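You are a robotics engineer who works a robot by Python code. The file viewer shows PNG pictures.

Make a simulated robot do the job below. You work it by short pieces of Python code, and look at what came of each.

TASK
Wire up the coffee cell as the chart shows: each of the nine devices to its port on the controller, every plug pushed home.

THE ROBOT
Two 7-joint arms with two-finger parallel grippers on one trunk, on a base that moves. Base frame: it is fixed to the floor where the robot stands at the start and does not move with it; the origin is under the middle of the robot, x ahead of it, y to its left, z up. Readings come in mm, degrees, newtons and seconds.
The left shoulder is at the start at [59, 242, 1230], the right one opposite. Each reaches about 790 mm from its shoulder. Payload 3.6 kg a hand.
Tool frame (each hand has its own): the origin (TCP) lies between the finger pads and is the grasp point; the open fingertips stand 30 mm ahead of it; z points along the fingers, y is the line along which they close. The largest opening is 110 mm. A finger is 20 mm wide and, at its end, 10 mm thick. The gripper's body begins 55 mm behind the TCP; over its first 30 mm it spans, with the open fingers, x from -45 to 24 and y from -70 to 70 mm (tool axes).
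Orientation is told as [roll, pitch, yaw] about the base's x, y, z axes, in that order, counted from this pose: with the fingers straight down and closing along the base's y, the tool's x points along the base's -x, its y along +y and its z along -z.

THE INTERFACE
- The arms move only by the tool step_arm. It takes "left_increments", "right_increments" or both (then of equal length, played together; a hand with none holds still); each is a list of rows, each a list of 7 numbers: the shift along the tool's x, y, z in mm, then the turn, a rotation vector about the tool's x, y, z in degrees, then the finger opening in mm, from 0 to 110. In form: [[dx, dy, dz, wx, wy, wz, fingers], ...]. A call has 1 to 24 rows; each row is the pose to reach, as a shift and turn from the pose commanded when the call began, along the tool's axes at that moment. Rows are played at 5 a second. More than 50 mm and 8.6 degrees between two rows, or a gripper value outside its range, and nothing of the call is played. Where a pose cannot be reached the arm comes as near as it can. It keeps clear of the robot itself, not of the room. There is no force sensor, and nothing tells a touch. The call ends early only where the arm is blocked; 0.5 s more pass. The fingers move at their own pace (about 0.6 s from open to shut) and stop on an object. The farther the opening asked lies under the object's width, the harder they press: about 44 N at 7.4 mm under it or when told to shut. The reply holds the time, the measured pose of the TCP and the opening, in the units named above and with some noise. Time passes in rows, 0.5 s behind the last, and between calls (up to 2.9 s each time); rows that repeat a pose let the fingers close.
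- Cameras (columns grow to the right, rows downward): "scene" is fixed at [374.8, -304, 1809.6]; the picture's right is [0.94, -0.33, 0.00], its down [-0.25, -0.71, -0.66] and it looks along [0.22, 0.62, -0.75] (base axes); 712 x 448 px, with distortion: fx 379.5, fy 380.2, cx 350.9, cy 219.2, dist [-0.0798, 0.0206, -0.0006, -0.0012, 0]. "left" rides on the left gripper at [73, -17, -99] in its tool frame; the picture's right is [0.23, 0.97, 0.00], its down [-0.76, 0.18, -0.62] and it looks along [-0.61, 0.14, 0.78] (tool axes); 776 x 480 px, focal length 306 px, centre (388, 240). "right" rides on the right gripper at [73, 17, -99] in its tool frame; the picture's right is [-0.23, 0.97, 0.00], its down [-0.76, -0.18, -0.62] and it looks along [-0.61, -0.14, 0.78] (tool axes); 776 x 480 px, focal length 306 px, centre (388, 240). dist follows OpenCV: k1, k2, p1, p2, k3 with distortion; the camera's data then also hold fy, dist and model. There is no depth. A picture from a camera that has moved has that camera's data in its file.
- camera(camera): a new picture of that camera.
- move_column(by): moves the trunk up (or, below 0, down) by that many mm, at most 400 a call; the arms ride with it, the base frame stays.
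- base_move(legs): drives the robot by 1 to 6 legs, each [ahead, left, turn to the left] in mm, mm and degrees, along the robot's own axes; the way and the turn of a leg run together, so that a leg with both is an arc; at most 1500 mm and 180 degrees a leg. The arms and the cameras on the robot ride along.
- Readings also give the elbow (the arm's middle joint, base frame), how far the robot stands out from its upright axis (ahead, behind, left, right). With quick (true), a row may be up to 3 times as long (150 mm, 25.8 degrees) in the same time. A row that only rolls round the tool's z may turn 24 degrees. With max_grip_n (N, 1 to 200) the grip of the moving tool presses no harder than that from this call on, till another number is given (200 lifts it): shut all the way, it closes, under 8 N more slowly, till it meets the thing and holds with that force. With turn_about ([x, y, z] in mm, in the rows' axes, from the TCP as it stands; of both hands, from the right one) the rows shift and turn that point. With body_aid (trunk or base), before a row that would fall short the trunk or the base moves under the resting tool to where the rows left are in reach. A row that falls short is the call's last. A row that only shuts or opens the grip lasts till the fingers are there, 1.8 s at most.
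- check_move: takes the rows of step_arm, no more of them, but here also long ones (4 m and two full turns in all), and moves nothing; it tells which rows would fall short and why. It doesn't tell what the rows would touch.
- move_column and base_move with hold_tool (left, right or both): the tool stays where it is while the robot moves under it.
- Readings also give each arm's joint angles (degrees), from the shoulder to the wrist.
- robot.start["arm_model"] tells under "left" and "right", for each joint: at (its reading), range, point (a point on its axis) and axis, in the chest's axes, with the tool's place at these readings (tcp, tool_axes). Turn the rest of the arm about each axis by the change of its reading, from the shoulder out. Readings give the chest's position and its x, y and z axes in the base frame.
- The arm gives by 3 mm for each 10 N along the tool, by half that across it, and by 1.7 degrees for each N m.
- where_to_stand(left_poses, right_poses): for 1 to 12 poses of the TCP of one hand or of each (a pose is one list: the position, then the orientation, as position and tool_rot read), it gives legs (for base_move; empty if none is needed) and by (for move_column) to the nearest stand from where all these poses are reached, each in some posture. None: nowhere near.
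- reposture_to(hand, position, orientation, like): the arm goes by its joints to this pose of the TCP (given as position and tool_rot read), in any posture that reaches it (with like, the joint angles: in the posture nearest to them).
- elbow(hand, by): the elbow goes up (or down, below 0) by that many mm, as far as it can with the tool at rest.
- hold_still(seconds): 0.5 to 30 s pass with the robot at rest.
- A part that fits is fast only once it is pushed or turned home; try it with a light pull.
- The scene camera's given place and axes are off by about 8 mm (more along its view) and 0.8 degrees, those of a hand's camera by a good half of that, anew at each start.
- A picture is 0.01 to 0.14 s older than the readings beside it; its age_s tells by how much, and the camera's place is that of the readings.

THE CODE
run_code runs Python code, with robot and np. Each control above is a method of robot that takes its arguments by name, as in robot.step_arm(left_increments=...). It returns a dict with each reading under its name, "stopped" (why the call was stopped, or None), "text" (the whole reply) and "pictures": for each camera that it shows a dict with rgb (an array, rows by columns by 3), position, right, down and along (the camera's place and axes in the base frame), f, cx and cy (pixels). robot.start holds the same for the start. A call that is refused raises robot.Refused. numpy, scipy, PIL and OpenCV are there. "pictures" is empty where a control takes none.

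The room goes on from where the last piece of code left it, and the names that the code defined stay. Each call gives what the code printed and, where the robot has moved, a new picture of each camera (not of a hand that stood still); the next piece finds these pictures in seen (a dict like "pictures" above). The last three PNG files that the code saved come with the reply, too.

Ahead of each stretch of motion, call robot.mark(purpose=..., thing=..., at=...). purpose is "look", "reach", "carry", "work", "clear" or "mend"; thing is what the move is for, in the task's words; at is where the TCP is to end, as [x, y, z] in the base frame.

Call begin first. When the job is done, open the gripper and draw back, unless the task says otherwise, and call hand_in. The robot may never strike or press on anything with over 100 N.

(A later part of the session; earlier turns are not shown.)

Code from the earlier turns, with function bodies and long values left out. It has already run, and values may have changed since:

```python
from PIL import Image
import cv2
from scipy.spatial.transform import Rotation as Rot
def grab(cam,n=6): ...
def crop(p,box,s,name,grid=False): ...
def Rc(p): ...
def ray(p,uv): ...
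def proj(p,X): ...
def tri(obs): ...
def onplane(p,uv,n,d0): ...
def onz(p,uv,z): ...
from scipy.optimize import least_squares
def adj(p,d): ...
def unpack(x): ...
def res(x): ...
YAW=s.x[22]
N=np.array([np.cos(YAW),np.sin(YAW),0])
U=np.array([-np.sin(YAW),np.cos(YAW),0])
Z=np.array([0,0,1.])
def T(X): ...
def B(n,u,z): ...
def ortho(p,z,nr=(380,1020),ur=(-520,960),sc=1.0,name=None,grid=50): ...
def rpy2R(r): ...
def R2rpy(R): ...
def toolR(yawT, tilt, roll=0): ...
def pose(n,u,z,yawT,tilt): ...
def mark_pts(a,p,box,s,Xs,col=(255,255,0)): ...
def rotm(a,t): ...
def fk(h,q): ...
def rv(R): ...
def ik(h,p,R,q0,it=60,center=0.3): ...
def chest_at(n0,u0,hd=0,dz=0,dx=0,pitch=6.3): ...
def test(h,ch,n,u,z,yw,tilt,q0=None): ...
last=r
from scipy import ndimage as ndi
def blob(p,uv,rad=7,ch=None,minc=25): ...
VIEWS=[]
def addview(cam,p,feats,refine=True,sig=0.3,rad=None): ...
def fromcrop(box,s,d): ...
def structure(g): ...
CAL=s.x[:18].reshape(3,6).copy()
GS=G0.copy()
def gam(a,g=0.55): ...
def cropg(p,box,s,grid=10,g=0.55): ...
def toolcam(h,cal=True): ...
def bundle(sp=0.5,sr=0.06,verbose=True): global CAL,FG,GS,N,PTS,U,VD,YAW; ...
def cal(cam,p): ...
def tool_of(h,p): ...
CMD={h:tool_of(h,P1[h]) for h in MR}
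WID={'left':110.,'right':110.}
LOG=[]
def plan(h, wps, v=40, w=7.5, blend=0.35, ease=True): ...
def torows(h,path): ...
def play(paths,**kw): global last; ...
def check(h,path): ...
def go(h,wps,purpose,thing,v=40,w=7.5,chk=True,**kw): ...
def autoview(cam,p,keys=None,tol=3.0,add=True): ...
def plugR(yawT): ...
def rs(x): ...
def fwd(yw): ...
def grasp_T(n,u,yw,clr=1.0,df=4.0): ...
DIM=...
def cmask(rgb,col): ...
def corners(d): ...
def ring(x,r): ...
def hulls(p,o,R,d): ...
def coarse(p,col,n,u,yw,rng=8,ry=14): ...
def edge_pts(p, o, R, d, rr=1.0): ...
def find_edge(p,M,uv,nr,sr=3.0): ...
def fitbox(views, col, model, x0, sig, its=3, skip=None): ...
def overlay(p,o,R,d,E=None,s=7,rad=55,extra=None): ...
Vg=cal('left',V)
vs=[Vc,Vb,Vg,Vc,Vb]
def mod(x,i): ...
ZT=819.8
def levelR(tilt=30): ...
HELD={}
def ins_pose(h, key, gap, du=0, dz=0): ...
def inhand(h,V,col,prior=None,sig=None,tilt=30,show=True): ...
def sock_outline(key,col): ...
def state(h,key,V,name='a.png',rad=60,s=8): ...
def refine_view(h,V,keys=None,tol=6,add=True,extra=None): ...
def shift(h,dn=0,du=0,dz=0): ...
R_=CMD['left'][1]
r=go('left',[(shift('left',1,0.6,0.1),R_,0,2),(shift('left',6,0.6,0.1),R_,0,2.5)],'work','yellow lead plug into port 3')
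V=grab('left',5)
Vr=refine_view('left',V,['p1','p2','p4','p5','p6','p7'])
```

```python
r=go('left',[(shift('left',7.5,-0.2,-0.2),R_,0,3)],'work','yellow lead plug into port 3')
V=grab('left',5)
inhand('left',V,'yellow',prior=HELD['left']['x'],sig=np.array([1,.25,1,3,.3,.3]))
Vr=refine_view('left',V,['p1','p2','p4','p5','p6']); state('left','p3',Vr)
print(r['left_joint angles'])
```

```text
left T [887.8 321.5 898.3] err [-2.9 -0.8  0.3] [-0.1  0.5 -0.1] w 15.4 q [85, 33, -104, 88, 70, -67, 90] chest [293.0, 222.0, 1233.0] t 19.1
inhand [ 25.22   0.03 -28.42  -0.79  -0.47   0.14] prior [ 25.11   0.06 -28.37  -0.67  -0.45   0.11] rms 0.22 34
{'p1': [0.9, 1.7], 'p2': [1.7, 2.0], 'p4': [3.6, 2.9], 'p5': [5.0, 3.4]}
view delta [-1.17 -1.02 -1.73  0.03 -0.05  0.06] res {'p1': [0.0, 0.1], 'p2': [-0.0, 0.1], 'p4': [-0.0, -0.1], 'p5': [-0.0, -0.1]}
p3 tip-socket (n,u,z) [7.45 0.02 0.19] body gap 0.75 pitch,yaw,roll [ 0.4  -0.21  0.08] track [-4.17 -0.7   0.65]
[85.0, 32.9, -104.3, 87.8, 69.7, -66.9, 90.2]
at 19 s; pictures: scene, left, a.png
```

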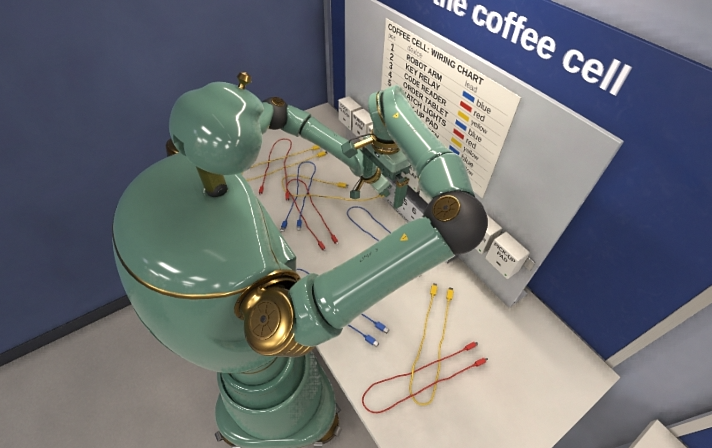

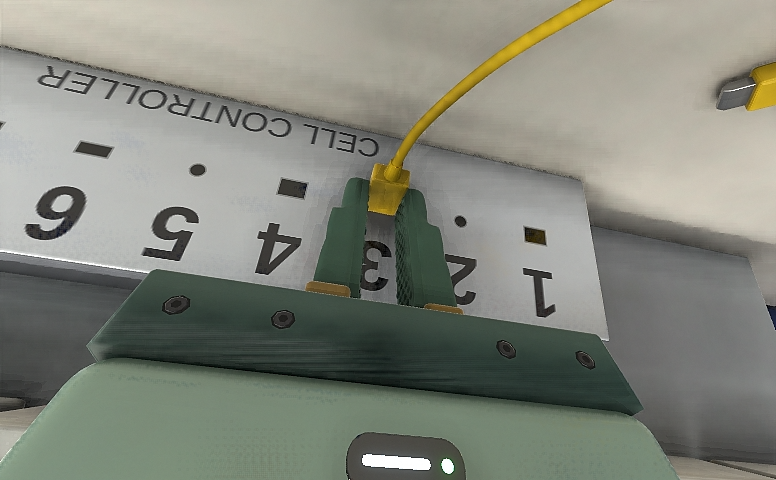

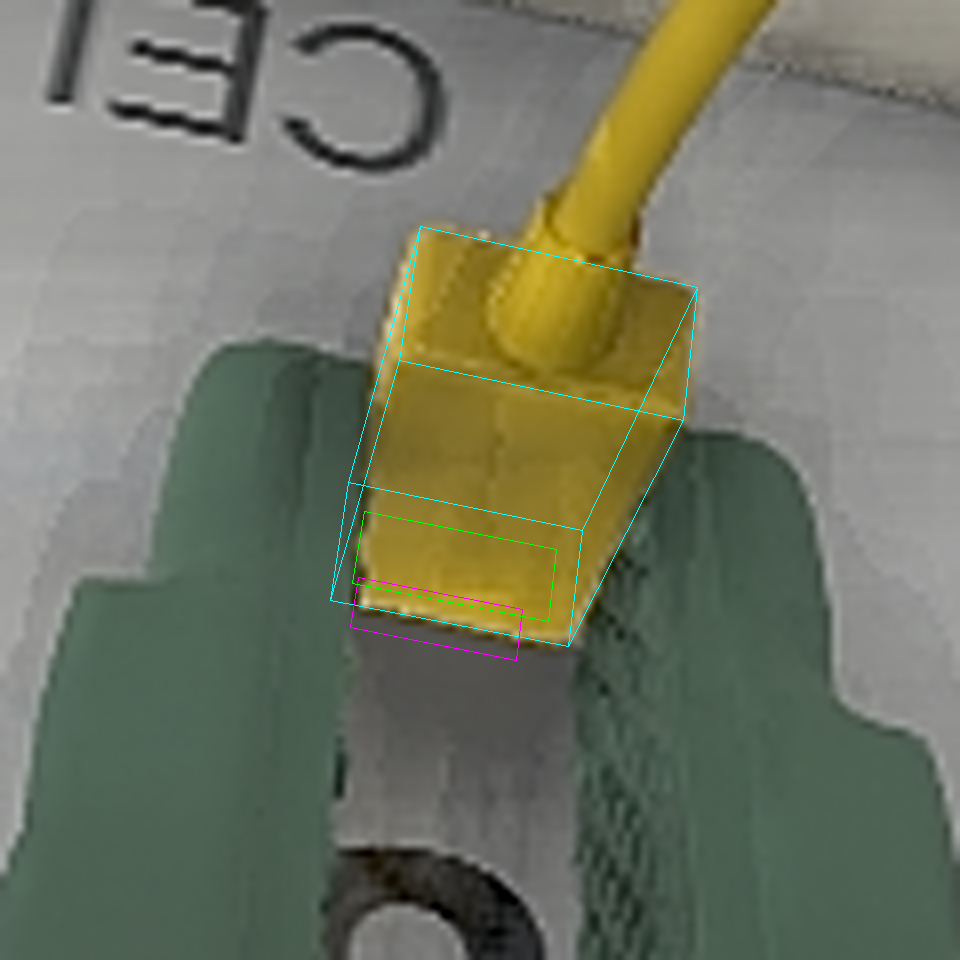

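```python
ks=['p1','p2','p4','p5','p6']
r=go('left',[(shift('left',2.5),R_,0,3)],'work','yellow lead plug into port 3')
V=grab('left',5)
inhand('left',V,'yellow',prior=HELD['left']['x'],sig=np.array([1,.25,1,3,.3,.3]))
Vr=refine_view('left',V,ks,tol=8); e,_=state('left','p3',Vr,None)
tr=(T(tool_of('left',Vr)[0])-T(CMD['left'][0]))[0]
r=go('left',[(shift('left',tr-1.0),R_,0,4)],'work','light pull on the plug in port 3')
V=grab('left',5)
inhand('left',V,'yellow',prior=HELD['left']['x'],sig=np.array([1,.25,1,3,.3,.3]))
Vr=refine_view('left',V,ks,tol=8); e,_=state('left','p3',Vr)
```

```text
left T [888.3 321.5 898.4] err [-4.9 -0.8  0.4] [-0.1  0.7 -0.1] w 15.4 q [85, 33, -104, 87, 70, -67, 90] chest [292.0, 222.0, 1233.0] t 19.9
inhand [ 25.23   0.03 -28.44  -0.72  -0.46   0.13] prior [ 25.11   0.06 -28.37  -0.67  -0.45   0.11] rms 0.22 34
{'p1': [-0.4, 0.4], 'p2': [-0.0, 0.3], 'p4': [0.9, 0.4], 'p5': [1.6, 0.4], 'p6': [2.1, 0.3]}
view delta [-0.22 -0.06 -0.8   0.01  0.01 -0.06] res {'p1': [0.0, -0.0], 'p2': [0.0, -0.0], 'p4': [0.0, -0.1], 'p5': [-0.1, -0.0], 'p6': [0.0, 0.1]}
p3 tip-socket (n,u,z) [ 8.02 -0.01  0.17] body gap 0.18 pitch,yaw,roll [ 0.62 -0.18  0.12] track [-5.99 -0.78  0.75]
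left T [887.8 321.4 897.9] err [ 1.6 -0.9 -0.1] [ 0.2 -0.1  0.1] w 15.4 q [85, 33, -104, 88, 68, -67, 91] chest [295.0, 222.0, 1233.0] t 20.8
inhand [ 25.25   0.02 -28.43  -0.74  -0.47   0.12] prior [ 25.11   0.06 -28.37  -0.67  -0.45   0.11] rms 0.23 34
{'p1': [0.3, -0.2], 'p2': [1.0, -0.0], 'p4': [2.3, 0.4], 'p5': [3.1, 0.6], 'p6': [3.4, 0.7]}
view delta [-0.89 -0.01 -1.02 -0.01  0.03  0.03] res {'p1': [0.1, 0.1], 'p2': [-0.0, 0.0], 'p4': [-0.1, -0.1], 'p5': [-0.2, -0.1], 'p6': [0.2, 0.1]}
p3 tip-socket (n,u,z) [8.06 0.04 0.18] body gap 0.14 pitch,yaw,roll [-0.25 -0.13  0.16] track [ 0.61 -0.76  0.27]
at 21 s; pictures: scene, a.png
```

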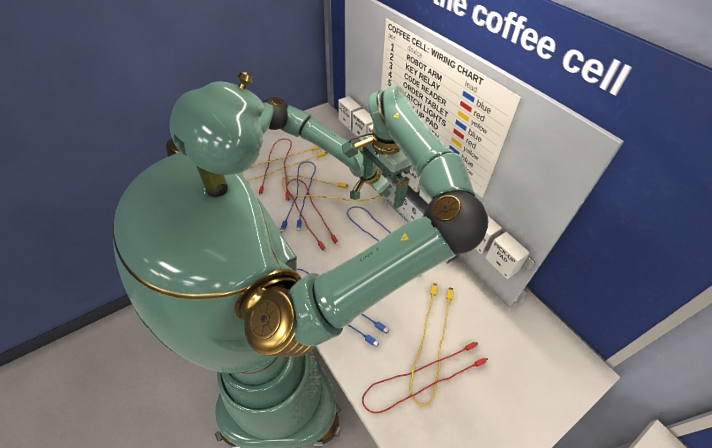

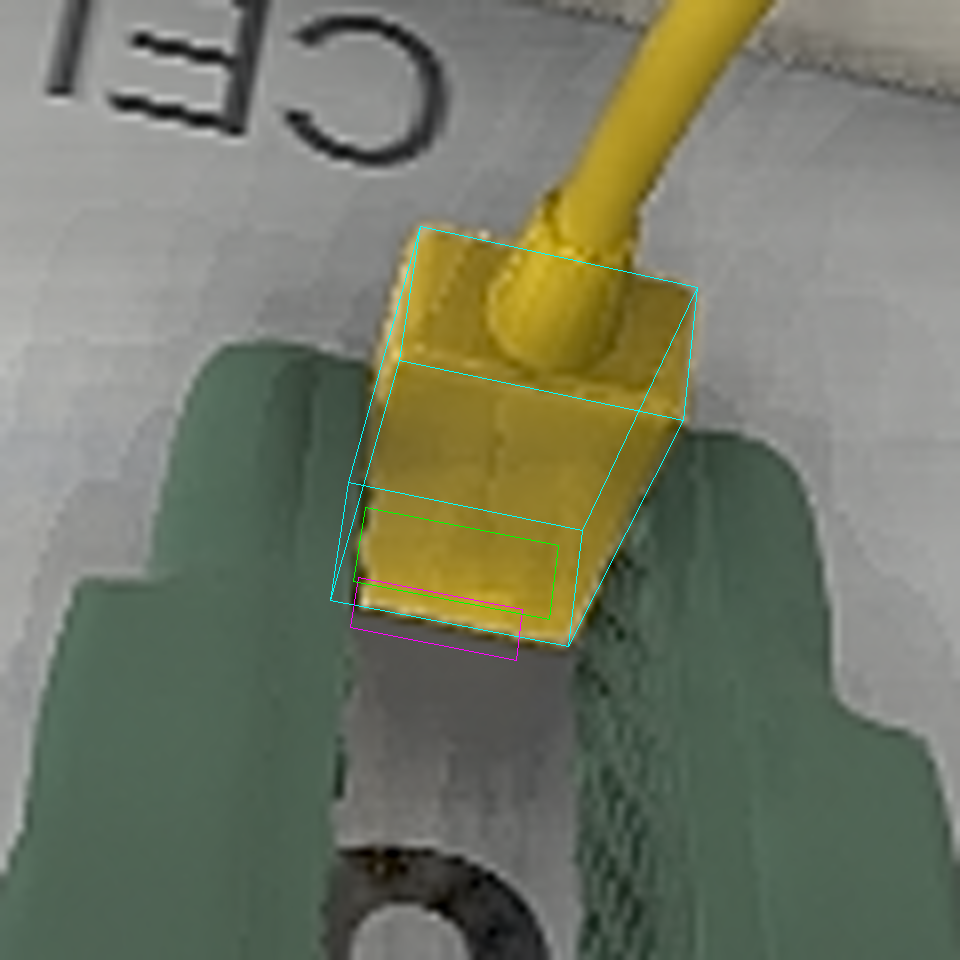

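```python
r=go('left',[(shift('left',9.0),R_,0,4)],'work','yellow lead plug into port 3')
V=grab('left',5)
inhand('left',V,'yellow',prior=HELD['left']['x'],sig=np.array([1,.25,1,3,.3,.3]))
Vr=refine_view('left',V,ks,tol=8); e,_=state('left','p3',Vr)
```

```text
left T [888.3 320.7 897.6] err [-6.9 -1.7 -0.4] [-0.1  0.8 -0.1] w 15.4 q [85, 32, -104, 87, 70, -67, 89] chest [292.0, 222.0, 1233.0] t 22.0
inhand [ 25.22   0.03 -28.44  -0.76  -0.46   0.12] prior [ 25.11   0.06 -28.37  -0.67  -0.45   0.11] rms 0.21 34
{'p1': [-1.9, 0.1], 'p2': [-1.5, 0.3], 'p4': [-0.3, 0.8], 'p5': [0.7, 1.1], 'p6': [1.5, 1.4]}
view delta [ 0.49 -0.12 -1.28  0.    0.    0.06] res {'p1': [0.0, 0.1], 'p2': [0.0, 0.1], 'p4': [0.1, -0.1], 'p5': [-0.1, -0.1], 'p6': [0.0, 0.0]}
p3 tip-socket (n,u,z) [ 8.03 -0.08  0.11] body gap 0.17 pitch,yaw,roll [ 0.66 -0.09  0.11] track [-7.96 -0.89  0.72]
at 22 s; pictures: scene, a.png
```

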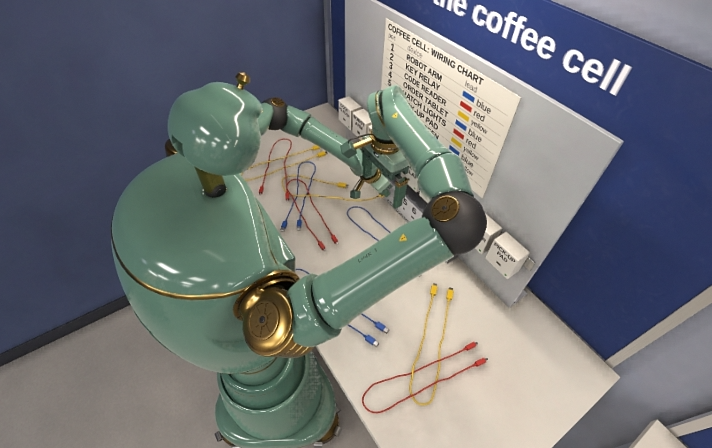

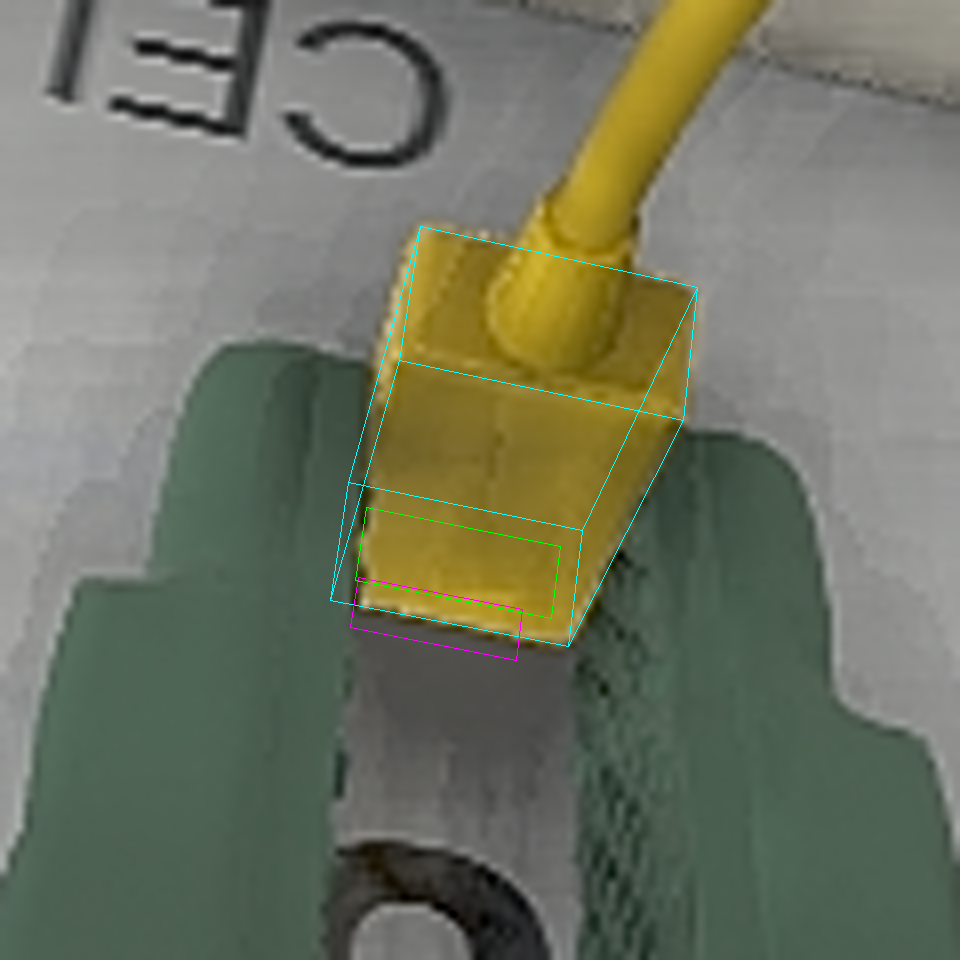

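```python
import io,contextlib
def quiet(f,*a,**k):
    with contextlib.redirect_stdout(io.StringIO()): return f(*a,**k)
quiet(bundle,0.6,0.07)
FS=3.0; FU=np.arange(460,-460,-1/FS); FZ=np.arange(200,-52,-1/FS)   # face map, relative to port 5
def face_pts():
    uu,zz=np.meshgrid(FU,FZ); X=PTS['p5']+uu[...,None]*U+zz[...,None]*Z
    ok=((abs(uu)<219)&(zz>-46)&(zz<50))|((abs((uu+46)%92-46)<35)&(abs(uu)<410)&(zz>118)&(zz<188)); return X,ok
def handmask(h,w):
    m=np.zeros((480,776),np.uint8); tc=toolcam(h)
    def box(x,y,z):
        P=np.array([[a,b,c] for a in x for b in y for c in z]); cv2.fillConvexPoly(m,cv2.convexHull(proj(tc,P).astype(np.int32)),1)
    for s_ in (-1,1):
        box((-11,11),(s_*(w/2-1),s_*(w/2+11)),(31,10)); box((-12,12),(s_*(w/2-1),s_*(w/2+16)),(15,-45)); box((-14,14),(s_*(w/2-1),s_*(w/2+19)),(-35,-55))
    pts=np.array([(0,470),(84,345),(150,264),(602,329),(648,408),(690,480),(0,480)]) if h=='left' else np.array([(20,480),(68,420),(120,345),(135,313),(692,234),(742,268),(776,310),(776,480)])
    cv2.fillPoly(m,[pts],1); return m
def rectify(h,V,w):
    X,ok=face_pts(); p=cal(h,V); c=(X.reshape(-1,3)-p['position'])@Rc(p); uv=proj(p,X.reshape(-1,3)).reshape(*ok.shape,2).astype(np.float32)
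    rgb=V['rgb'].astype(np.float32); sat=(rgb.max(2)-rgb.min(2))>0.22*rgb.max(2)+14
    bad=cv2.dilate(handmask(h,w)|cv2.morphologyEx(sat.astype(np.uint8),cv2.MORPH_OPEN,np.ones((3,3),np.uint8)),np.ones((7,7),np.uint8)); bad[:2]=1;bad[-2:]=1;bad[:,:2]=1;bad[:,-2:]=1
    b=cv2.remap(bad,uv[...,0],uv[...,1],cv2.INTER_NEAREST,borderValue=1); dep=c[:,2].reshape(ok.shape)
    res=np.minimum(np.linalg.norm(np.gradient(uv,axis=0),axis=2),np.linalg.norm(np.gradient(uv,axis=1),axis=2))*FS
    ok=ok&(b==0)&(dep>40)&(res>0.9)
    g=cv2.remap(rgb.mean(2),uv[...,0],uv[...,1],cv2.INTER_CUBIC)*ok
    bg=cv2.morphologyEx(np.where(ok,g,0).astype(np.float32),cv2.MORPH_CLOSE,np.ones((33,33),np.uint8)); bg=cv2.GaussianBlur(bg*ok,(0,0),5)/(cv2.GaussianBlur(ok.astype(np.float32),(0,0),5)+1e-6)
    return (np.clip(0.88-g/(bg+1),0,1)*ok).astype(np.float32),ok,res*ok
REF=np.zeros((len(FZ),len(FU)),np.float32); REFW=np.zeros_like(REF)
def learn(h,Vr,w):
    global REF,REFW
    g,ok,res=rectify(h,Vr,w); wt=res**4/(1+REFW/8); REF=((REF*REFW+g*wt)/(REFW+wt+1e-9)).astype(np.float32); REFW=(REFW+wt).astype(np.float32)
def patches(h,V,w,sr=9):
    g,ok,res=rectify(h,V,w); ok2=cv2.erode(ok.astype(np.uint8),np.ones((2*sr+1,2*sr+1),np.uint8))*(REFW>0.3); r_=22
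    ok2=cv2.erode(ok2.astype(np.uint8),np.ones((2*r_+1,2*r_+1),np.uint8)); Rf=cv2.GaussianBlur(REF,(0,0),1.0); g=cv2.GaussianBlur(g,(0,0),1.0)
    sc=cv2.cornerMinEigenVal(Rf,2*r_-9,3)*ok2; out={}; p=cal(h,V)
    for i in range(30):
        y,x=np.unravel_index(sc.argmax(),sc.shape)
        if sc[y,x]<4e-4: break
        sc[max(0,y-35):y+35,max(0,x-35):x+35]=0
        m=cv2.matchTemplate(g[y-r_-sr:y+r_+sr+1,x-r_-sr:x+r_+sr+1],Rf[y-r_:y+r_+1,x-r_:x+r_+1],cv2.TM_CCOEFF_NORMED); j,k=np.unravel_index(m.argmax(),m.shape)
        if m[j,k]<0.85 or min(j,k)==0 or max(j,k)==2*sr: continue
        dy=j-sr+0.5*(m[j-1,k]-m[j+1,k])/(m[j-1,k]-2*m[j,k]+m[j+1,k]); dx=k-sr+0.5*(m[j,k-1]-m[j,k+1])/(m[j,k-1]-2*m[j,k]+m[j,k+1])
        X=PTS['p5']+U*FU[x]+Z*FZ[y]; out[f't{i}']=(X,proj(p,X-U*dx/FS-Z*dy/FS))
    return out
PLUGGED={'p3':'yellow'}
def locate(h,V,w,target=None,add=False,lrn=False,verbose=False):
    p=cal(h,V); hm=cv2.dilate(handmask(h,w),np.ones((5,5),np.uint8)); keys=[]
    for k in [a+str(j) for a in 'pdl' for j in range(1,10)]:
        if k in PLUGGED or k==target: continue
        uv=proj(p,PTS[k])
        if 5<uv[0]<770 and 5<uv[1]<474 and not hm[int(uv[1]),int(uv[0])] and np.linalg.norm(PTS[k]-p['position'])<420: keys.append(k)
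    f=quiet(autoview,h,V,keys,tol=8,add=False) if keys else {}
    x=np.zeros(6); P={}
    for it in range(2):
        ks=list(f)+list(P)
        if ks:
            X=np.array([PTS[k] for k in f]+[P[k][0] for k in P]); uv=np.array([f[k][0] for k in f]+[P[k][1] for k in P]); sg=np.array([.2]*len(f)+[.35]*len(P))[:,None]
            rs=lambda x:np.r_[((np.atleast_2d(proj(cal(h,adj(V,x)),X))-uv)/sg).ravel(),x/np.array([.7,.7,.7,.08,.08,.08])]
            s=least_squares(rs,x,loss='cauchy' if it else 'soft_l1',f_scale=2); x=s.x; e=s.fun[:-6].reshape(-1,2)*sg
        if it==0: P=patches(h,adj(V,x),w)
    if not ks: print('no landmarks'); return V
    good=[k for k,e_ in zip(ks,e) if abs(e_).max()<0.9]
    print('  loc',[k for k in f if k in good],'+',len([k for k in P if k in good]),'patches; bad',[k for k in ks if k not in good],'delta',x[:3].round(1),'rms %.2f'%np.sqrt(np.mean([e_**2 for k,e_ in zip(ks,e) if k in good] or [9])))
    Vr=adj(V,x); fg={k:f[k] for k in f if k in good}
    if add and len(fg)>=2: VIEWS.append(dict(cam=h,p={k:v for k,v in V.items() if k!='rgb'},f=fg))
    if lrn and len(good)>=3: learn(h,Vr,w)
    return Vr
Vr=locate('left',V,15.4,lrn=True); Vr=locate('left',V,15.4); state('left','p3',Vr,None)
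Image.fromarray((255-np.clip(REF,0,1)*255-40*(REFW<0.3)).clip(0,255).astype(np.uint8)[:,500:2000]).save('a.png')
```

```text
loc ['p1', 'p2', 'p4', 'p5', 'p6'] + 0 patches; bad [] delta [ 0.8 -0.1 -0.4] rms 0.07
  loc ['p1', 'p2', 'p4', 'p5', 'p6'] + 30 patches; bad [] delta [ 0.8 -0.1 -0.4] rms 0.03
p3 tip-socket (n,u,z) [ 8.46 -0.06 -0.19] body gap -0.26 pitch,yaw,roll [ 0.66 -0.1   0.09] track [-7.22 -0.5   0.38]
at 22 s; pictures: a.png
```

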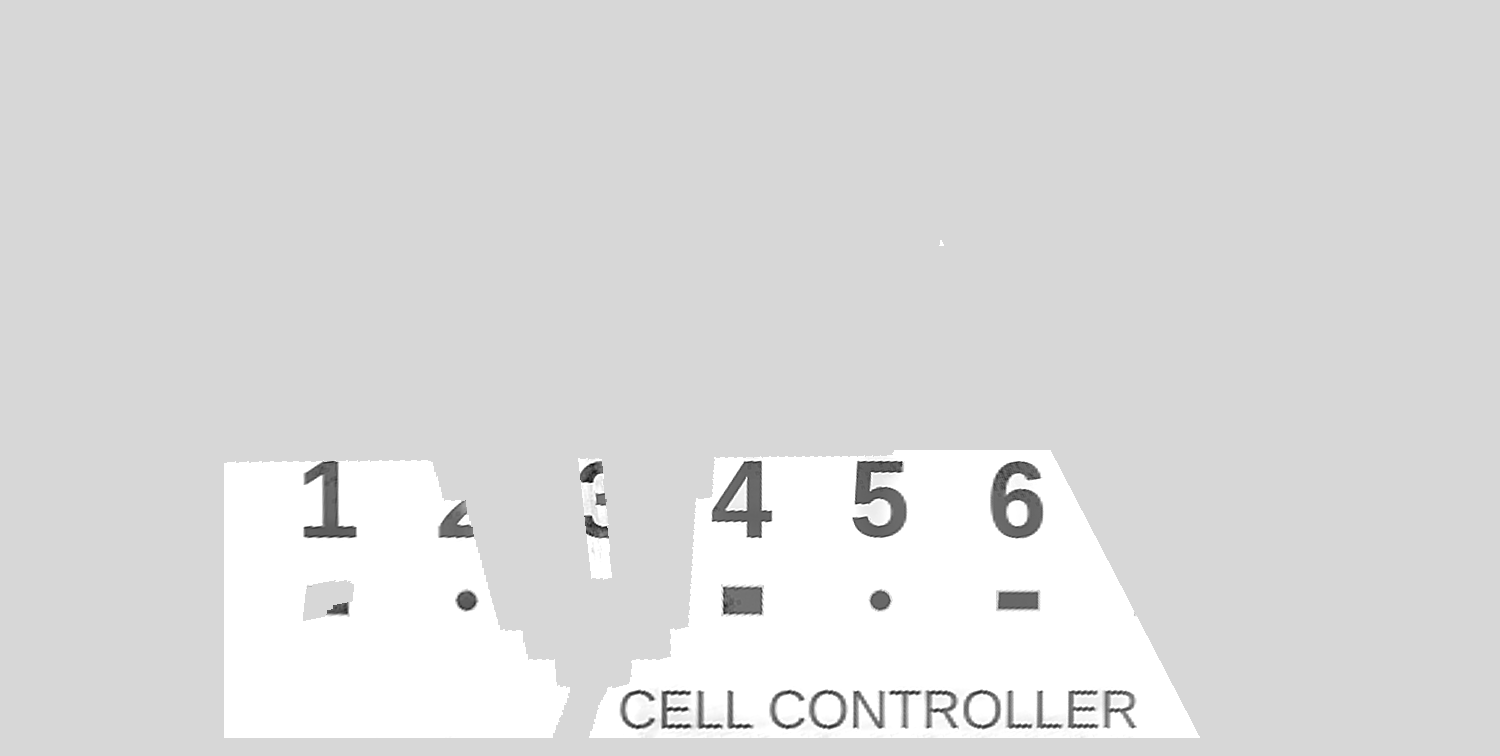

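```python
HELD['left']=inhand('left',V,'yellow',prior=HELD['left']['x']); state('left','p3',Vr,None); print(CAL[1],GS,np.degrees(YAW))
def release_path(h,back,openw=None):
    d=DIM[HELD[h]['col']]; w=openw or d['W']+13; p,R=CMD[h]; p1=p-N*back
    return ([(p-N*back*0.6,R,0),(p1,R,0)] if back>1.5 else [])+[(p1,R,w),(p1,R,w)]
def chain(h,pre,wps,**k):
    sv=CMD[h],WID[h]; CMD[h]=pre[-1][:2]; WID[h]=pre[-1][2]
    try: return pre+plan(h,wps,**k)
    finally: CMD[h],WID[h]=sv
def hover_wp(n,u,yw,col,hz=55,w=None,sp=30): return (B(*(grasp_T(n,u,yw)+[0,0,hz])),toolR(yw,30),w or DIM[col]['W']+18,sp)
def measure(h,col,n,u,yw,V=None,name='a.png',rng=8,ry=14):
    V=V or grab(h,4); p=cal(h,V); n,u,yw=coarse(p,col,n,u,yw,rng,ry); d=DIM[col]
    mod=lambda x,i:(B(x[0],x[1],ZT+d['H']/2),plugR(x[2]),d)
    x,E,rms=fitbox([p],col,mod,np.array([n,u,yw]),np.array([3,3,4.])); print('plug',col,x.round(1),'rms %.2f'%rms,len(E[0]))
    if name: Image.fromarray(overlay(p,*mod(x,0),E[0],s=5,rad=60)).save(name)
    return x,V
pre=release_path('left',7.5); c=pre[-1][0]
wp=[(c+B(-18,0,40),R_,30,20),(c+B(-50,70,62),toolR(-25,30),34,35),hover_wp(832,464,-46,'yellow')]
path=chain('left',pre,wp); print(len(path),check('left',path))
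robot.mark(purpose='clear',thing='plug in port 3',at=wp[0][0].round().tolist()); 
r=play({'left':path[:4]})
r=go('left',wp,'reach','yellow lead plug for the code reader')
x,V=measure('left','yellow',832,464,-46)
```

```text
inhand [ 25.14   0.04 -28.34  -0.8   -0.46   0.12] prior [ 25.11   0.06 -28.37  -0.67  -0.45   0.11] rms 0.21 34
p3 tip-socket (n,u,z) [ 8.49 -0.08 -0.14] body gap -0.29 pitch,yaw,roll [ 0.52 -0.12  0.1 ] track [-7.22 -0.5   0.38]
[ 2.73 -1.85 -6.34 -0.06 -0.01  0.23] [   0.23  912.17  912.07  230.08  230.2    45.98   92.    869.51 1004.41  -30.53  -14.49  827.24] 13.343855021696031
16 every row is in reach
left T [888.5 322.7 897.1] err [ 0.7  0.4 -0.9] [ 0.2 -0.2 -0.1] w 29.4 q [84, 33, -104, 88, 68, -67, 91] chest [295.0, 223.0, 1233.0] t 23.0
left T [814.5 482.6 905.2] err [ 1.4 -1.  -1.3] [-0.  -0.2  0. ] w 33.4 q [83, 66, -102, 94, 105, -44, -11] chest [294.0, 223.0, 1234.0] t 25.9
plug yellow [832.2 462.6 -45.8] rms 0.25 53
at 26 s; pictures: scene, left, a.png
```

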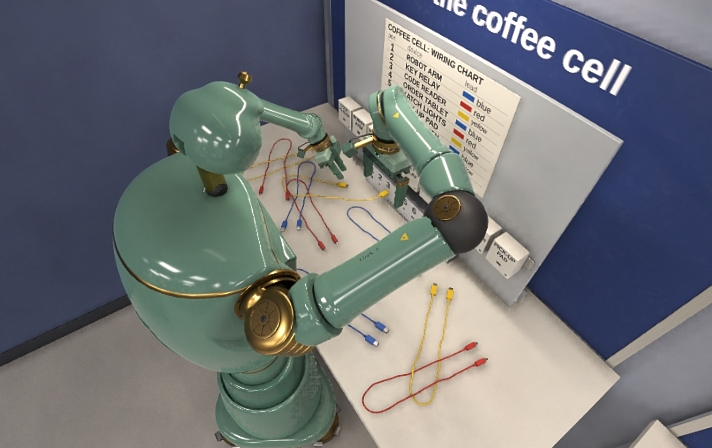

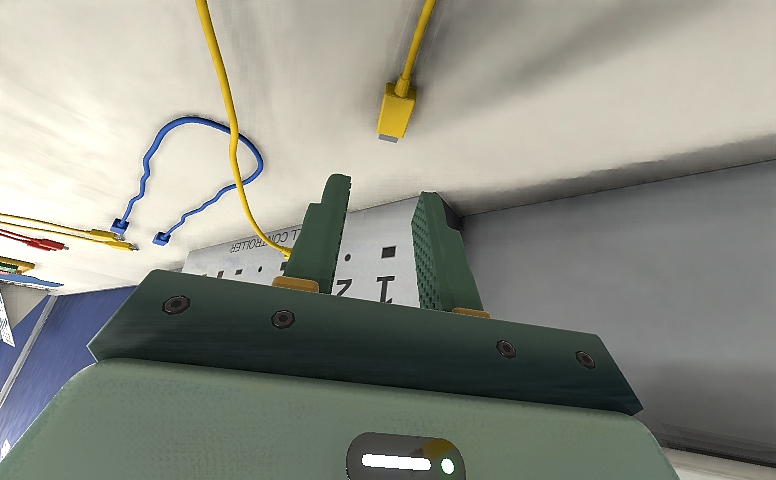

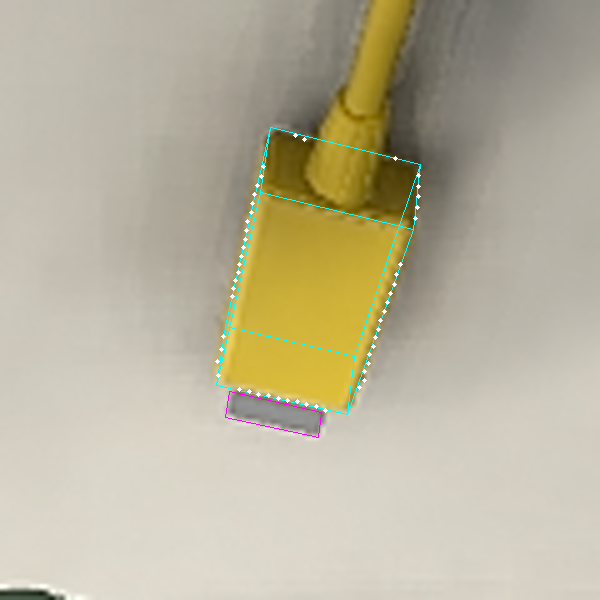

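```python
def pick(h,x,col,thing,clr=0.6,df=4.5,w=None,tilt=30):
    g=grasp_T(x[0],x[1],x[2],clr=clr,df=df); Rg=toolR(x[2],30); w=w or DIM[col]['W']+14
    path=plan(h,[(B(*(g+[0,0,14])),Rg,w,22),(B(*g),Rg,w,9)]); path+=[(path[-1][0],Rg,0)]
    robot.mark(purpose='reach',thing=thing,at=B(*g).round().tolist()); r=play({h:path})
    V=grab(h,4); HELD[h]=inhand(h,V,col); HELD[h]['w']=r[h+'_width']; Image.fromarray(HELD[h]['img']).save('a.png')
    return abs(r[h+'_width']-DIM[col]['W']+0.7)<1.2
def look(h,key,name=None,lrn=False,add=False,refit=True):
    V=grab(h,4); H=HELD[h]
    if refit:
        H2=quiet(inhand,h,V,H['col'],prior=H['x'],sig=np.array([.7,.15,.35,1.5,.2,.2]),tilt=H['tilt']); d=H2['x']-H['x']
        if abs(d[:3]).max()>0.4 or abs(d[3])>1: print('  in-hand change',d.round(2))
        H.update({k:H2[k] for k in ('x','o','R')})
    Vr=locate(h,V,H['w'],key,lrn=lrn,add=add); e,ang=state(h,key,Vr,name,rad=50,s=6)
    H['track']=T(tool_of(h,Vr)[0])-T(CMD[h][0]); H['e']=e; H['ang']=ang; H['V']=Vr
    return e,ang
def carry_wps(h,key,via=(),lift=30,stand=4.0):
    l=DIM[HELD[h]['col']]['l']; p,R=ins_pose(h,key,l+stand)
    return [(CMD[h][0]+Z*lift,CMD[h][1],0,20)]+list(via)+[(ins_pose(h,key,l+55,dz=1)[0],R,0,38),(ins_pose(h,key,l+22)[0],R,0,18),(p,R,0,8)]
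ok=pick('left',x,'yellow','yellow lead plug for the code reader')
if ok:
    wp=carry_wps('left','d1'); path=plan('left',wp); print(len(path),check('left',path))
    r=go('left',wp,'carry','yellow lead plug to the code reader'); look('left','d1','b.png',lrn=True,add=True)
```

```text
left T [811.6 480.7 851.3] err [-1.3 -1.8  0.2] [-0.1 -0.2 -0.1] w 15.8 q [78, 62, -104, 88, 105, -36, -17] chest [294.0, 222.0, 1233.0] t 27.8
inhand [ 26.52   0.13 -26.3   -1.3   -0.25  -0.  ] prior [ 27.23   0.   -27.43   0.06   0.     0.  ] rms 0.7 33
14 every row is in reach
left T [ 875.1  597.4 1031.4] err [ 1.1 -0.6  0.1] [ 0.1  0.  -0.1] w 15.7 q [100, 68, -100, 88, 98, -66, 42] chest [294.0, 221.0, 1233.0] t 31.1
  in-hand change [ 0.4  -0.14 -0.03 -0.54  0.01 -0.  ]
  loc ['d2', 'l1', 'l2'] + 1 patches; bad [] delta [ 0.5 -0.  -0.9] rms 0.21
d1 tip-socket (n,u,z) [-2.92 -0.32  1.27] body gap 11.12 pitch,yaw,roll [-0.67 -0.07 -0.01] track [ 0.61 -0.13  1.14]
at 31 s; pictures: scene, left, a.png, b.png
```

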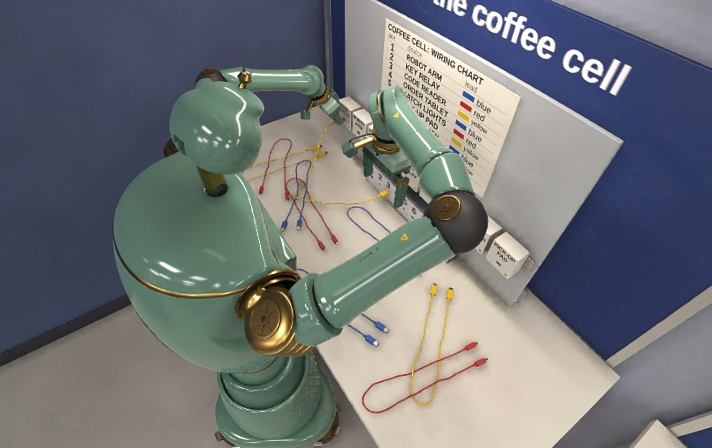

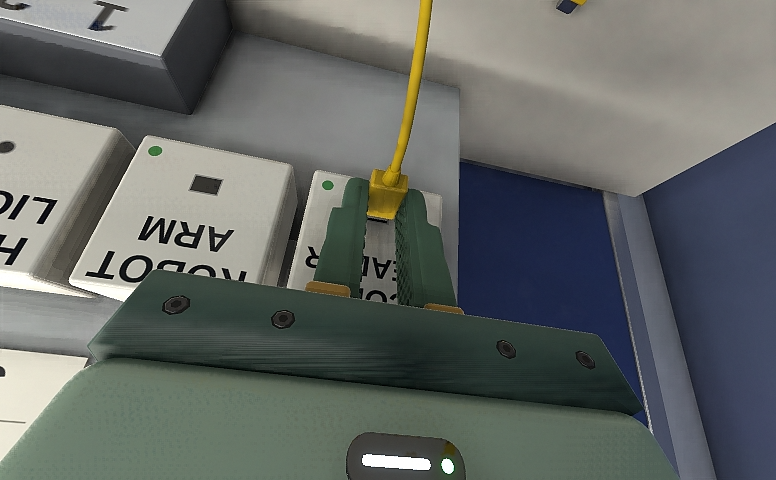

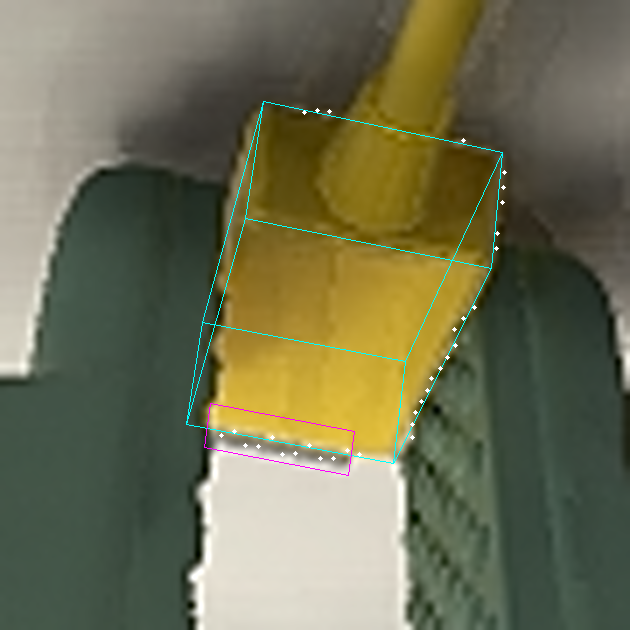

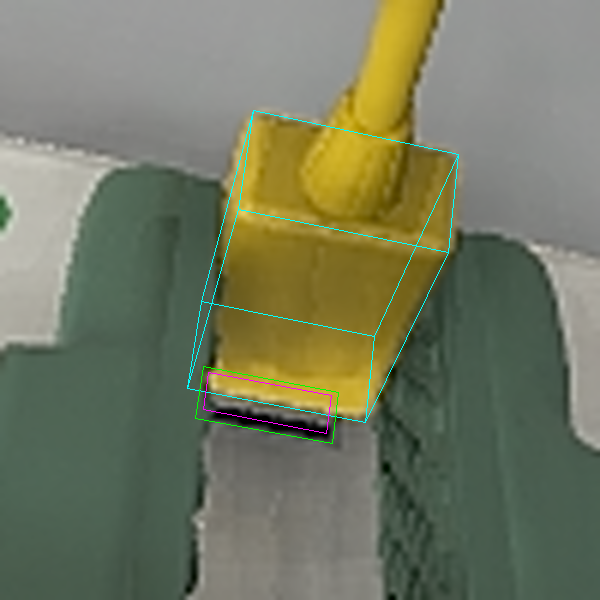

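```python
find_edge0=find_edge
CHV={'yellow':np.array([.5,.5,-1]),'red':np.array([1,-.5,-.5]),'blue':np.array([-.7,-.3,1])}
CUR=['yellow']
def find_edge(p,M,uv,nr,sr=3.0):
    ts=np.arange(-sr-3,sr+3.01,0.25); xy=uv+ts[:,None]*nr
    if xy.min()<1 or xy[:,0].max()>774 or xy[:,1].max()>478: return None
    m=ndi.map_coordinates(M,[xy[:,1],xy[:,0]],order=1); k=[i for i in range(11,len(ts)-12) if m[i]>=.5>m[i+1]]
    if not k: return None
    i=min(k,key=lambda i:abs(ts[i])); c=np.array([ndi.map_coordinates(p['rgb'][...,j],[xy[:,1],xy[:,0]],order=1) for j in range(3)]).T@CHV[CUR[0]]
    ci,co=c[i-11:i-6].mean(),c[i+8:i+13].mean()
    if ci-co<14: return None
    f=(c-co)/(ci-co); k=[j for j in range(i-8,i+9) if f[j]>=.5>f[j+1]]
    if not k: return None
    j=min(k,key=lambda j:abs(j-i)); return uv+nr*(ts[j]+0.25*(f[j]-.5)/(f[j]-f[j+1]))
fitbox0=fitbox
def fitbox(views,col,*a,**k):
    CUR[0]=col; return fitbox0(views,col,*a,**k)
def mod(x,i):
    d=dict(DIM['yellow'],L=x[0],W=x[1],H=x[2]); k=4 if i<3 else 7
    return B(x[k],x[k+1],x[3]+x[2]/2),plugR(x[k+2]),d
x,E,rms=fitbox(vs,'yellow',mod,np.array([29.4,16.2,8.6,820,832.4,464.3,-46,794.1,433.7,-45]),np.array([2,2,2,3,5,5,5,5,5,5])); print(x,rms)
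H=HELD['left']; ims=[]
for rgb in (H['rgb'],H['V']['rgb']):
    for sg in ([3,.25,.5,.7,.3,.3],[3,.25,2,3,.3,.3]):
        t=inhand('left',dict(rgb=rgb),'yellow',prior=np.array([27.23,0,-27.2,0,0,0]),sig=np.array(sg))
    ims.append(t['img'])
t=inhand('left',dict(rgb=Vg['rgb']),'yellow',prior=np.array([27.23,0,-28.56,-.3,0,0]),sig=np.array([3,.25,.5,.7,.3,.3]))
Image.fromarray(np.hstack(ims)).save('a.png')
```

```text
[ 29.35  16.12   8.65 819.52 832.95 463.65 -46.11 794.6  433.01 -45.42] 0.35024272433400117
inhand [ 26.35   0.09 -26.5   -0.66  -0.34   0.  ] prior [ 27.23   0.   -27.2    0.     0.     0.  ] rms 0.31 34
inhand [ 25.85   0.02 -26.2   -0.82  -0.26  -0.  ] prior [ 27.23   0.   -27.2    0.     0.     0.  ] rms 0.29 34
inhand [ 27.04   0.06 -26.72  -0.9   -0.15   0.  ] prior [ 27.23   0.   -27.2    0.     0.     0.  ] rms 0.27 34
inhand [ 26.83   0.03 -26.56  -1.16  -0.13  -0.01] prior [ 27.23   0.   -27.2    0.     0.     0.  ] rms 0.25 34
inhand [ 24.93   0.06 -28.19  -0.81  -0.66   0.05] prior [ 27.23   0.   -28.56  -0.3    0.     0.  ] rms 0.29 34
at 31 s; pictures: a.png
```

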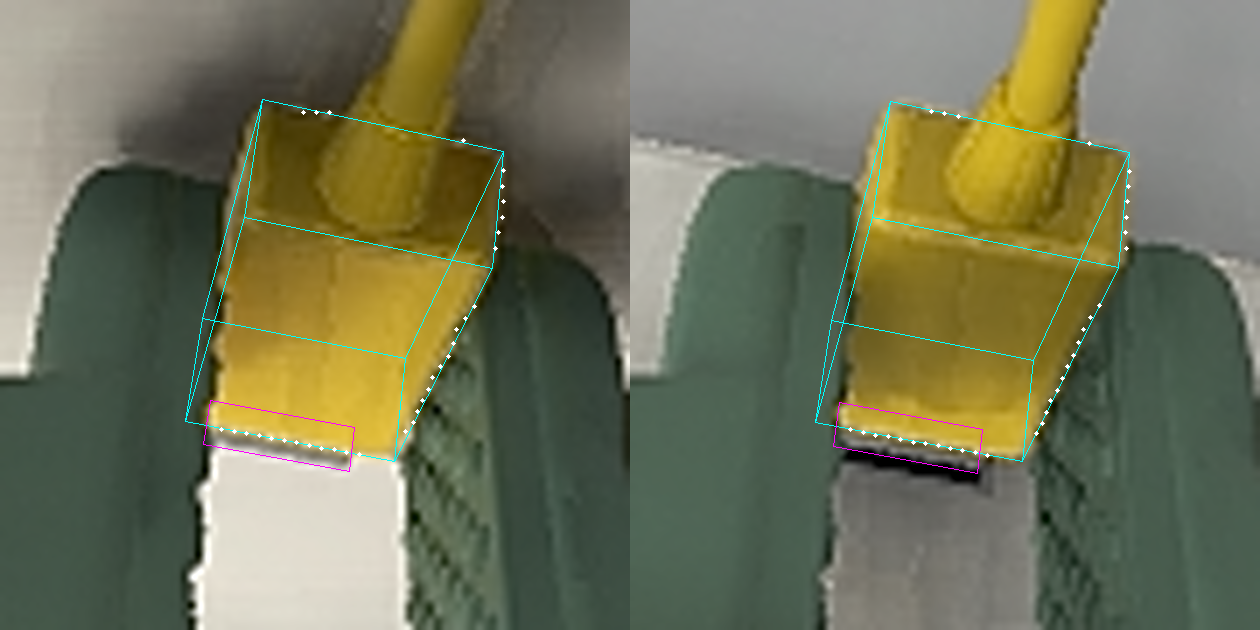

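```python
HELD['left'].update({k:v for k,v in inhand('left',HELD['left']['V'],'yellow',prior=np.array([27.23,0,-27.2,0,0,0]),sig=np.array([3,.25,.5,.7,.3,.3])).items() if k in('x','o','R')})
def turn_about_tip(h,ang):
    H=HELD[h]; p,R=CMD[h]; tip=p+R@(H['o']+H['R'][:,0]*DIM[H['col']]['l'])
    Q=plugR(0)@Rot.from_euler('yzx',ang,degrees=True).as_matrix().T@plugR(0).T; return tip+Q@(p-tip),Q@R
def enter(h,key,thing,tol=0.5,fresh=True,depth=5.0,off=(0,0)):
    H=HELD[h]
    if fresh: look(h,key)
    for i in range(3):
        e=H['e']-[0,off[0],off[1]]; ang=H['ang']; big=abs(ang).max()>1.2
        if max(abs(e[1]),abs(e[2]))<tol+0.1*i and not big: break
        p,R=turn_about_tip(h,ang) if big else CMD[h]
        path=[(p+B(-2.0-e[0],-e[1],-e[2]),R,0)]*2
        if abs(ang).max()>6: path=plan(h,[path[0]])
        robot.mark(purpose='work',thing=thing,at=path[-1][0].round().tolist()); play({h:path}); look(h,key)
    else: print('not lined up'); return False
    e=H['e']-[0,off[0],off[1]]; R=CMD[h][1]
    go(h,[(shift(h,max(0.3,-e[0]-1.2),-e[1],-e[2]),R,0,3),(shift(h,-e[0]+depth,-e[1],-e[2]),R,0,3)],'work',thing)
    e,_=look(h,key,'b.png'); return e[0]>0.7
def home(h,key,thing,over=7.5):
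    H=HELD[h]; l=DIM[H['col']]['l']; R=CMD[h][1]; e=H['e']
    go(h,[(shift(h,l-e[0]+over+H['track'][0]),R,0,3.5)],'work',thing)
    e1,_=look(h,key); lag=-H['track'][0]
    if l-e1[0]>0.9: print('NOT HOME'); look(h,key,'b.png'); return False
    go(h,[(shift(h,-lag-1.6),R,0,5)],'work','light pull: '+thing)
    e2,_=look(h,key,'b.png',lrn=True); ok=e1[0]-e2[0]<0.45
    print('HOME' if ok else 'CAME BACK','gap %.2f -> %.2f'%(l-e1[0],l-e2[0]),'lag %.1f pull %.1f'%(lag,H['track'][0]))
    if ok: PLUGGED[key]=H['col']
    return ok
def play(paths,**kw):
    global last
    n=max(len(p) for p in paths.values()); paths={h:p+[p[-1]]*(n-len(p)) for h,p in paths.items()}
    for i in range(0,n,24):
        r=robot.step_arm(**{h+'_increments':torows(h,p[i:i+24]) for h,p in paths.items()},**kw); last=r
        for h,p in paths.items():
            e=p[i:i+24][-1]; CMD[h]=(e[0],e[1]); WID[h]=e[2]
            m=np.array(r[h+'_position']); Rm=rpy2R(r[h+'_tool_rot']); LOG.append((h,e[0],e[1],m,Rm,r[h+'_joint angles']))
            print(h,T(m).round(1),'err',(T(m)-T(e[0])).round(1),'w',r[h+'_width'],*(['q',np.round(r[h+'_joint angles']).astype(int).tolist(),'t',r['time_s']] if n>7 else []))
        if r['stopped']: print('STOPPED',r['stopped'],r['text']); raise RuntimeError('stopped')
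    return r
th='yellow lead plug into the code reader'
if enter('left','d1',th): home('left','d1',th)
```

```text
inhand [ 27.04   0.06 -26.72  -0.9   -0.15   0.  ] prior [ 27.23   0.   -27.2    0.     0.     0.  ] rms 0.27 34
  loc ['d2', 'l1', 'l2'] + 11 patches; bad [] delta [ 0.5  0.  -0.8] rms 0.12
d1 tip-socket (n,u,z) [-2.72 -0.25  0.78] body gap 10.92 pitch,yaw,roll [-0.07 -0.05 -0.03] track [ 0.67 -0.12  1.11]
left [ 873.4  597.7 1032.5] err [-1.3 -0.6  2. ] w 15.7
  loc ['d2', 'l1', 'l2'] + 11 patches; bad [] delta [ 0.1  0.8 -0.3] rms 0.11
d1 tip-socket (n,u,z) [-2.81  0.37 -0.02] body gap 11.0 pitch,yaw,roll [-0.18 -0.09 -0.01] track [-0.18  0.25  1.07]
left [ 881.2  598.3 1031.2] err [-1.3  0.4  0.7] w 15.7
  loc ['d2', 'l1', 'l2'] + 10 patches; bad [] delta [ 0.4 -0.9 -1.5] rms 0.12
d1 tip-socket (n,u,z) [2.68 0.13 0.15] body gap 5.52 pitch,yaw,roll [0.07 0.02 0.09] track [-2.42  0.28  1.42]
left [ 887.2  598.  1031.7] err [-5.9  0.2  1.2] w 15.7
  loc ['d2', 'l1', 'l2'] + 9 patches; bad [] delta [ 0.1 -0.7 -1.6] rms 0.13
d1 tip-socket (n,u,z) [ 8.24  0.08 -0.03] body gap -0.04 pitch,yaw,roll [ 0.62 -0.01  0.01] track [-7.21  0.27  1.56]
left [ 886.6  597.9 1031.2] err [2.4 0.1 0.7] w 15.7
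  loc ['d2', 'l1', 'l2'] + 9 patches; bad [] delta [1.  0.5 0. ] rms 0.13
d1 tip-socket (n,u,z) [8.06 0.11 0.21] body gap 0.14 pitch,yaw,roll [-0.48  0.09  0.22] track [0.92 0.12 1.16]
HOME gap -0.04 -> 0.14 lag 7.2 pull 0.9
at 35 s; pictures: scene, left, b.png
```

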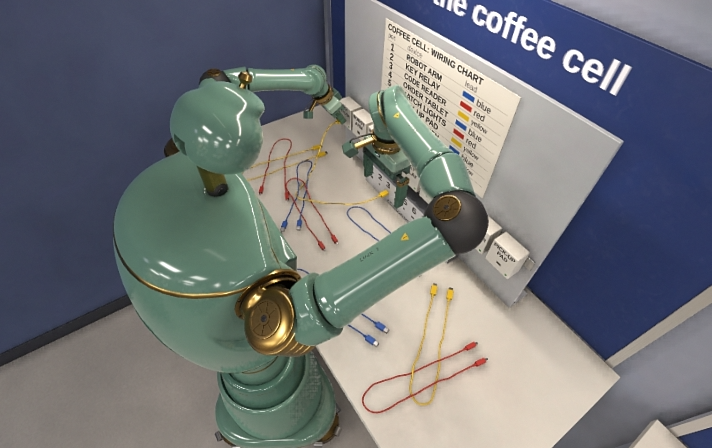

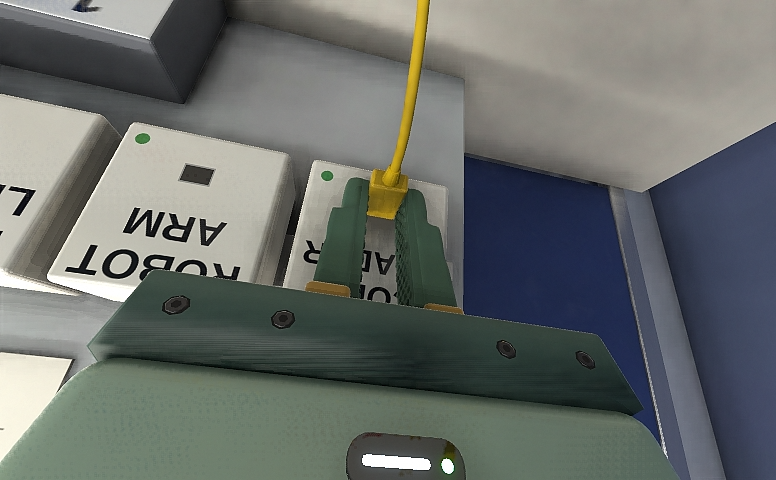

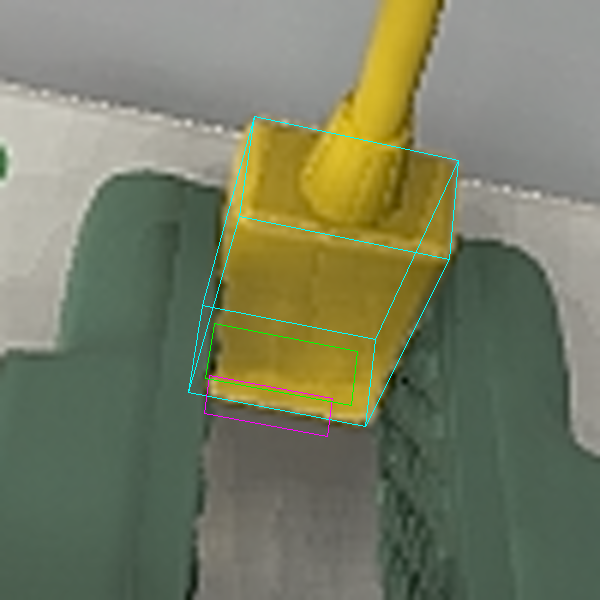

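```python
def scene_top(name='a.png',ur=(-400,900),nr=(430,940),sc=1.1,n=6):
    return ortho(cal('scene',grab('scene',n)),824,nr,ur,sc,name)
scene_top(ur=(150,900),sc=1.8);
```

```text
at 35 s; pictures: a.png
```

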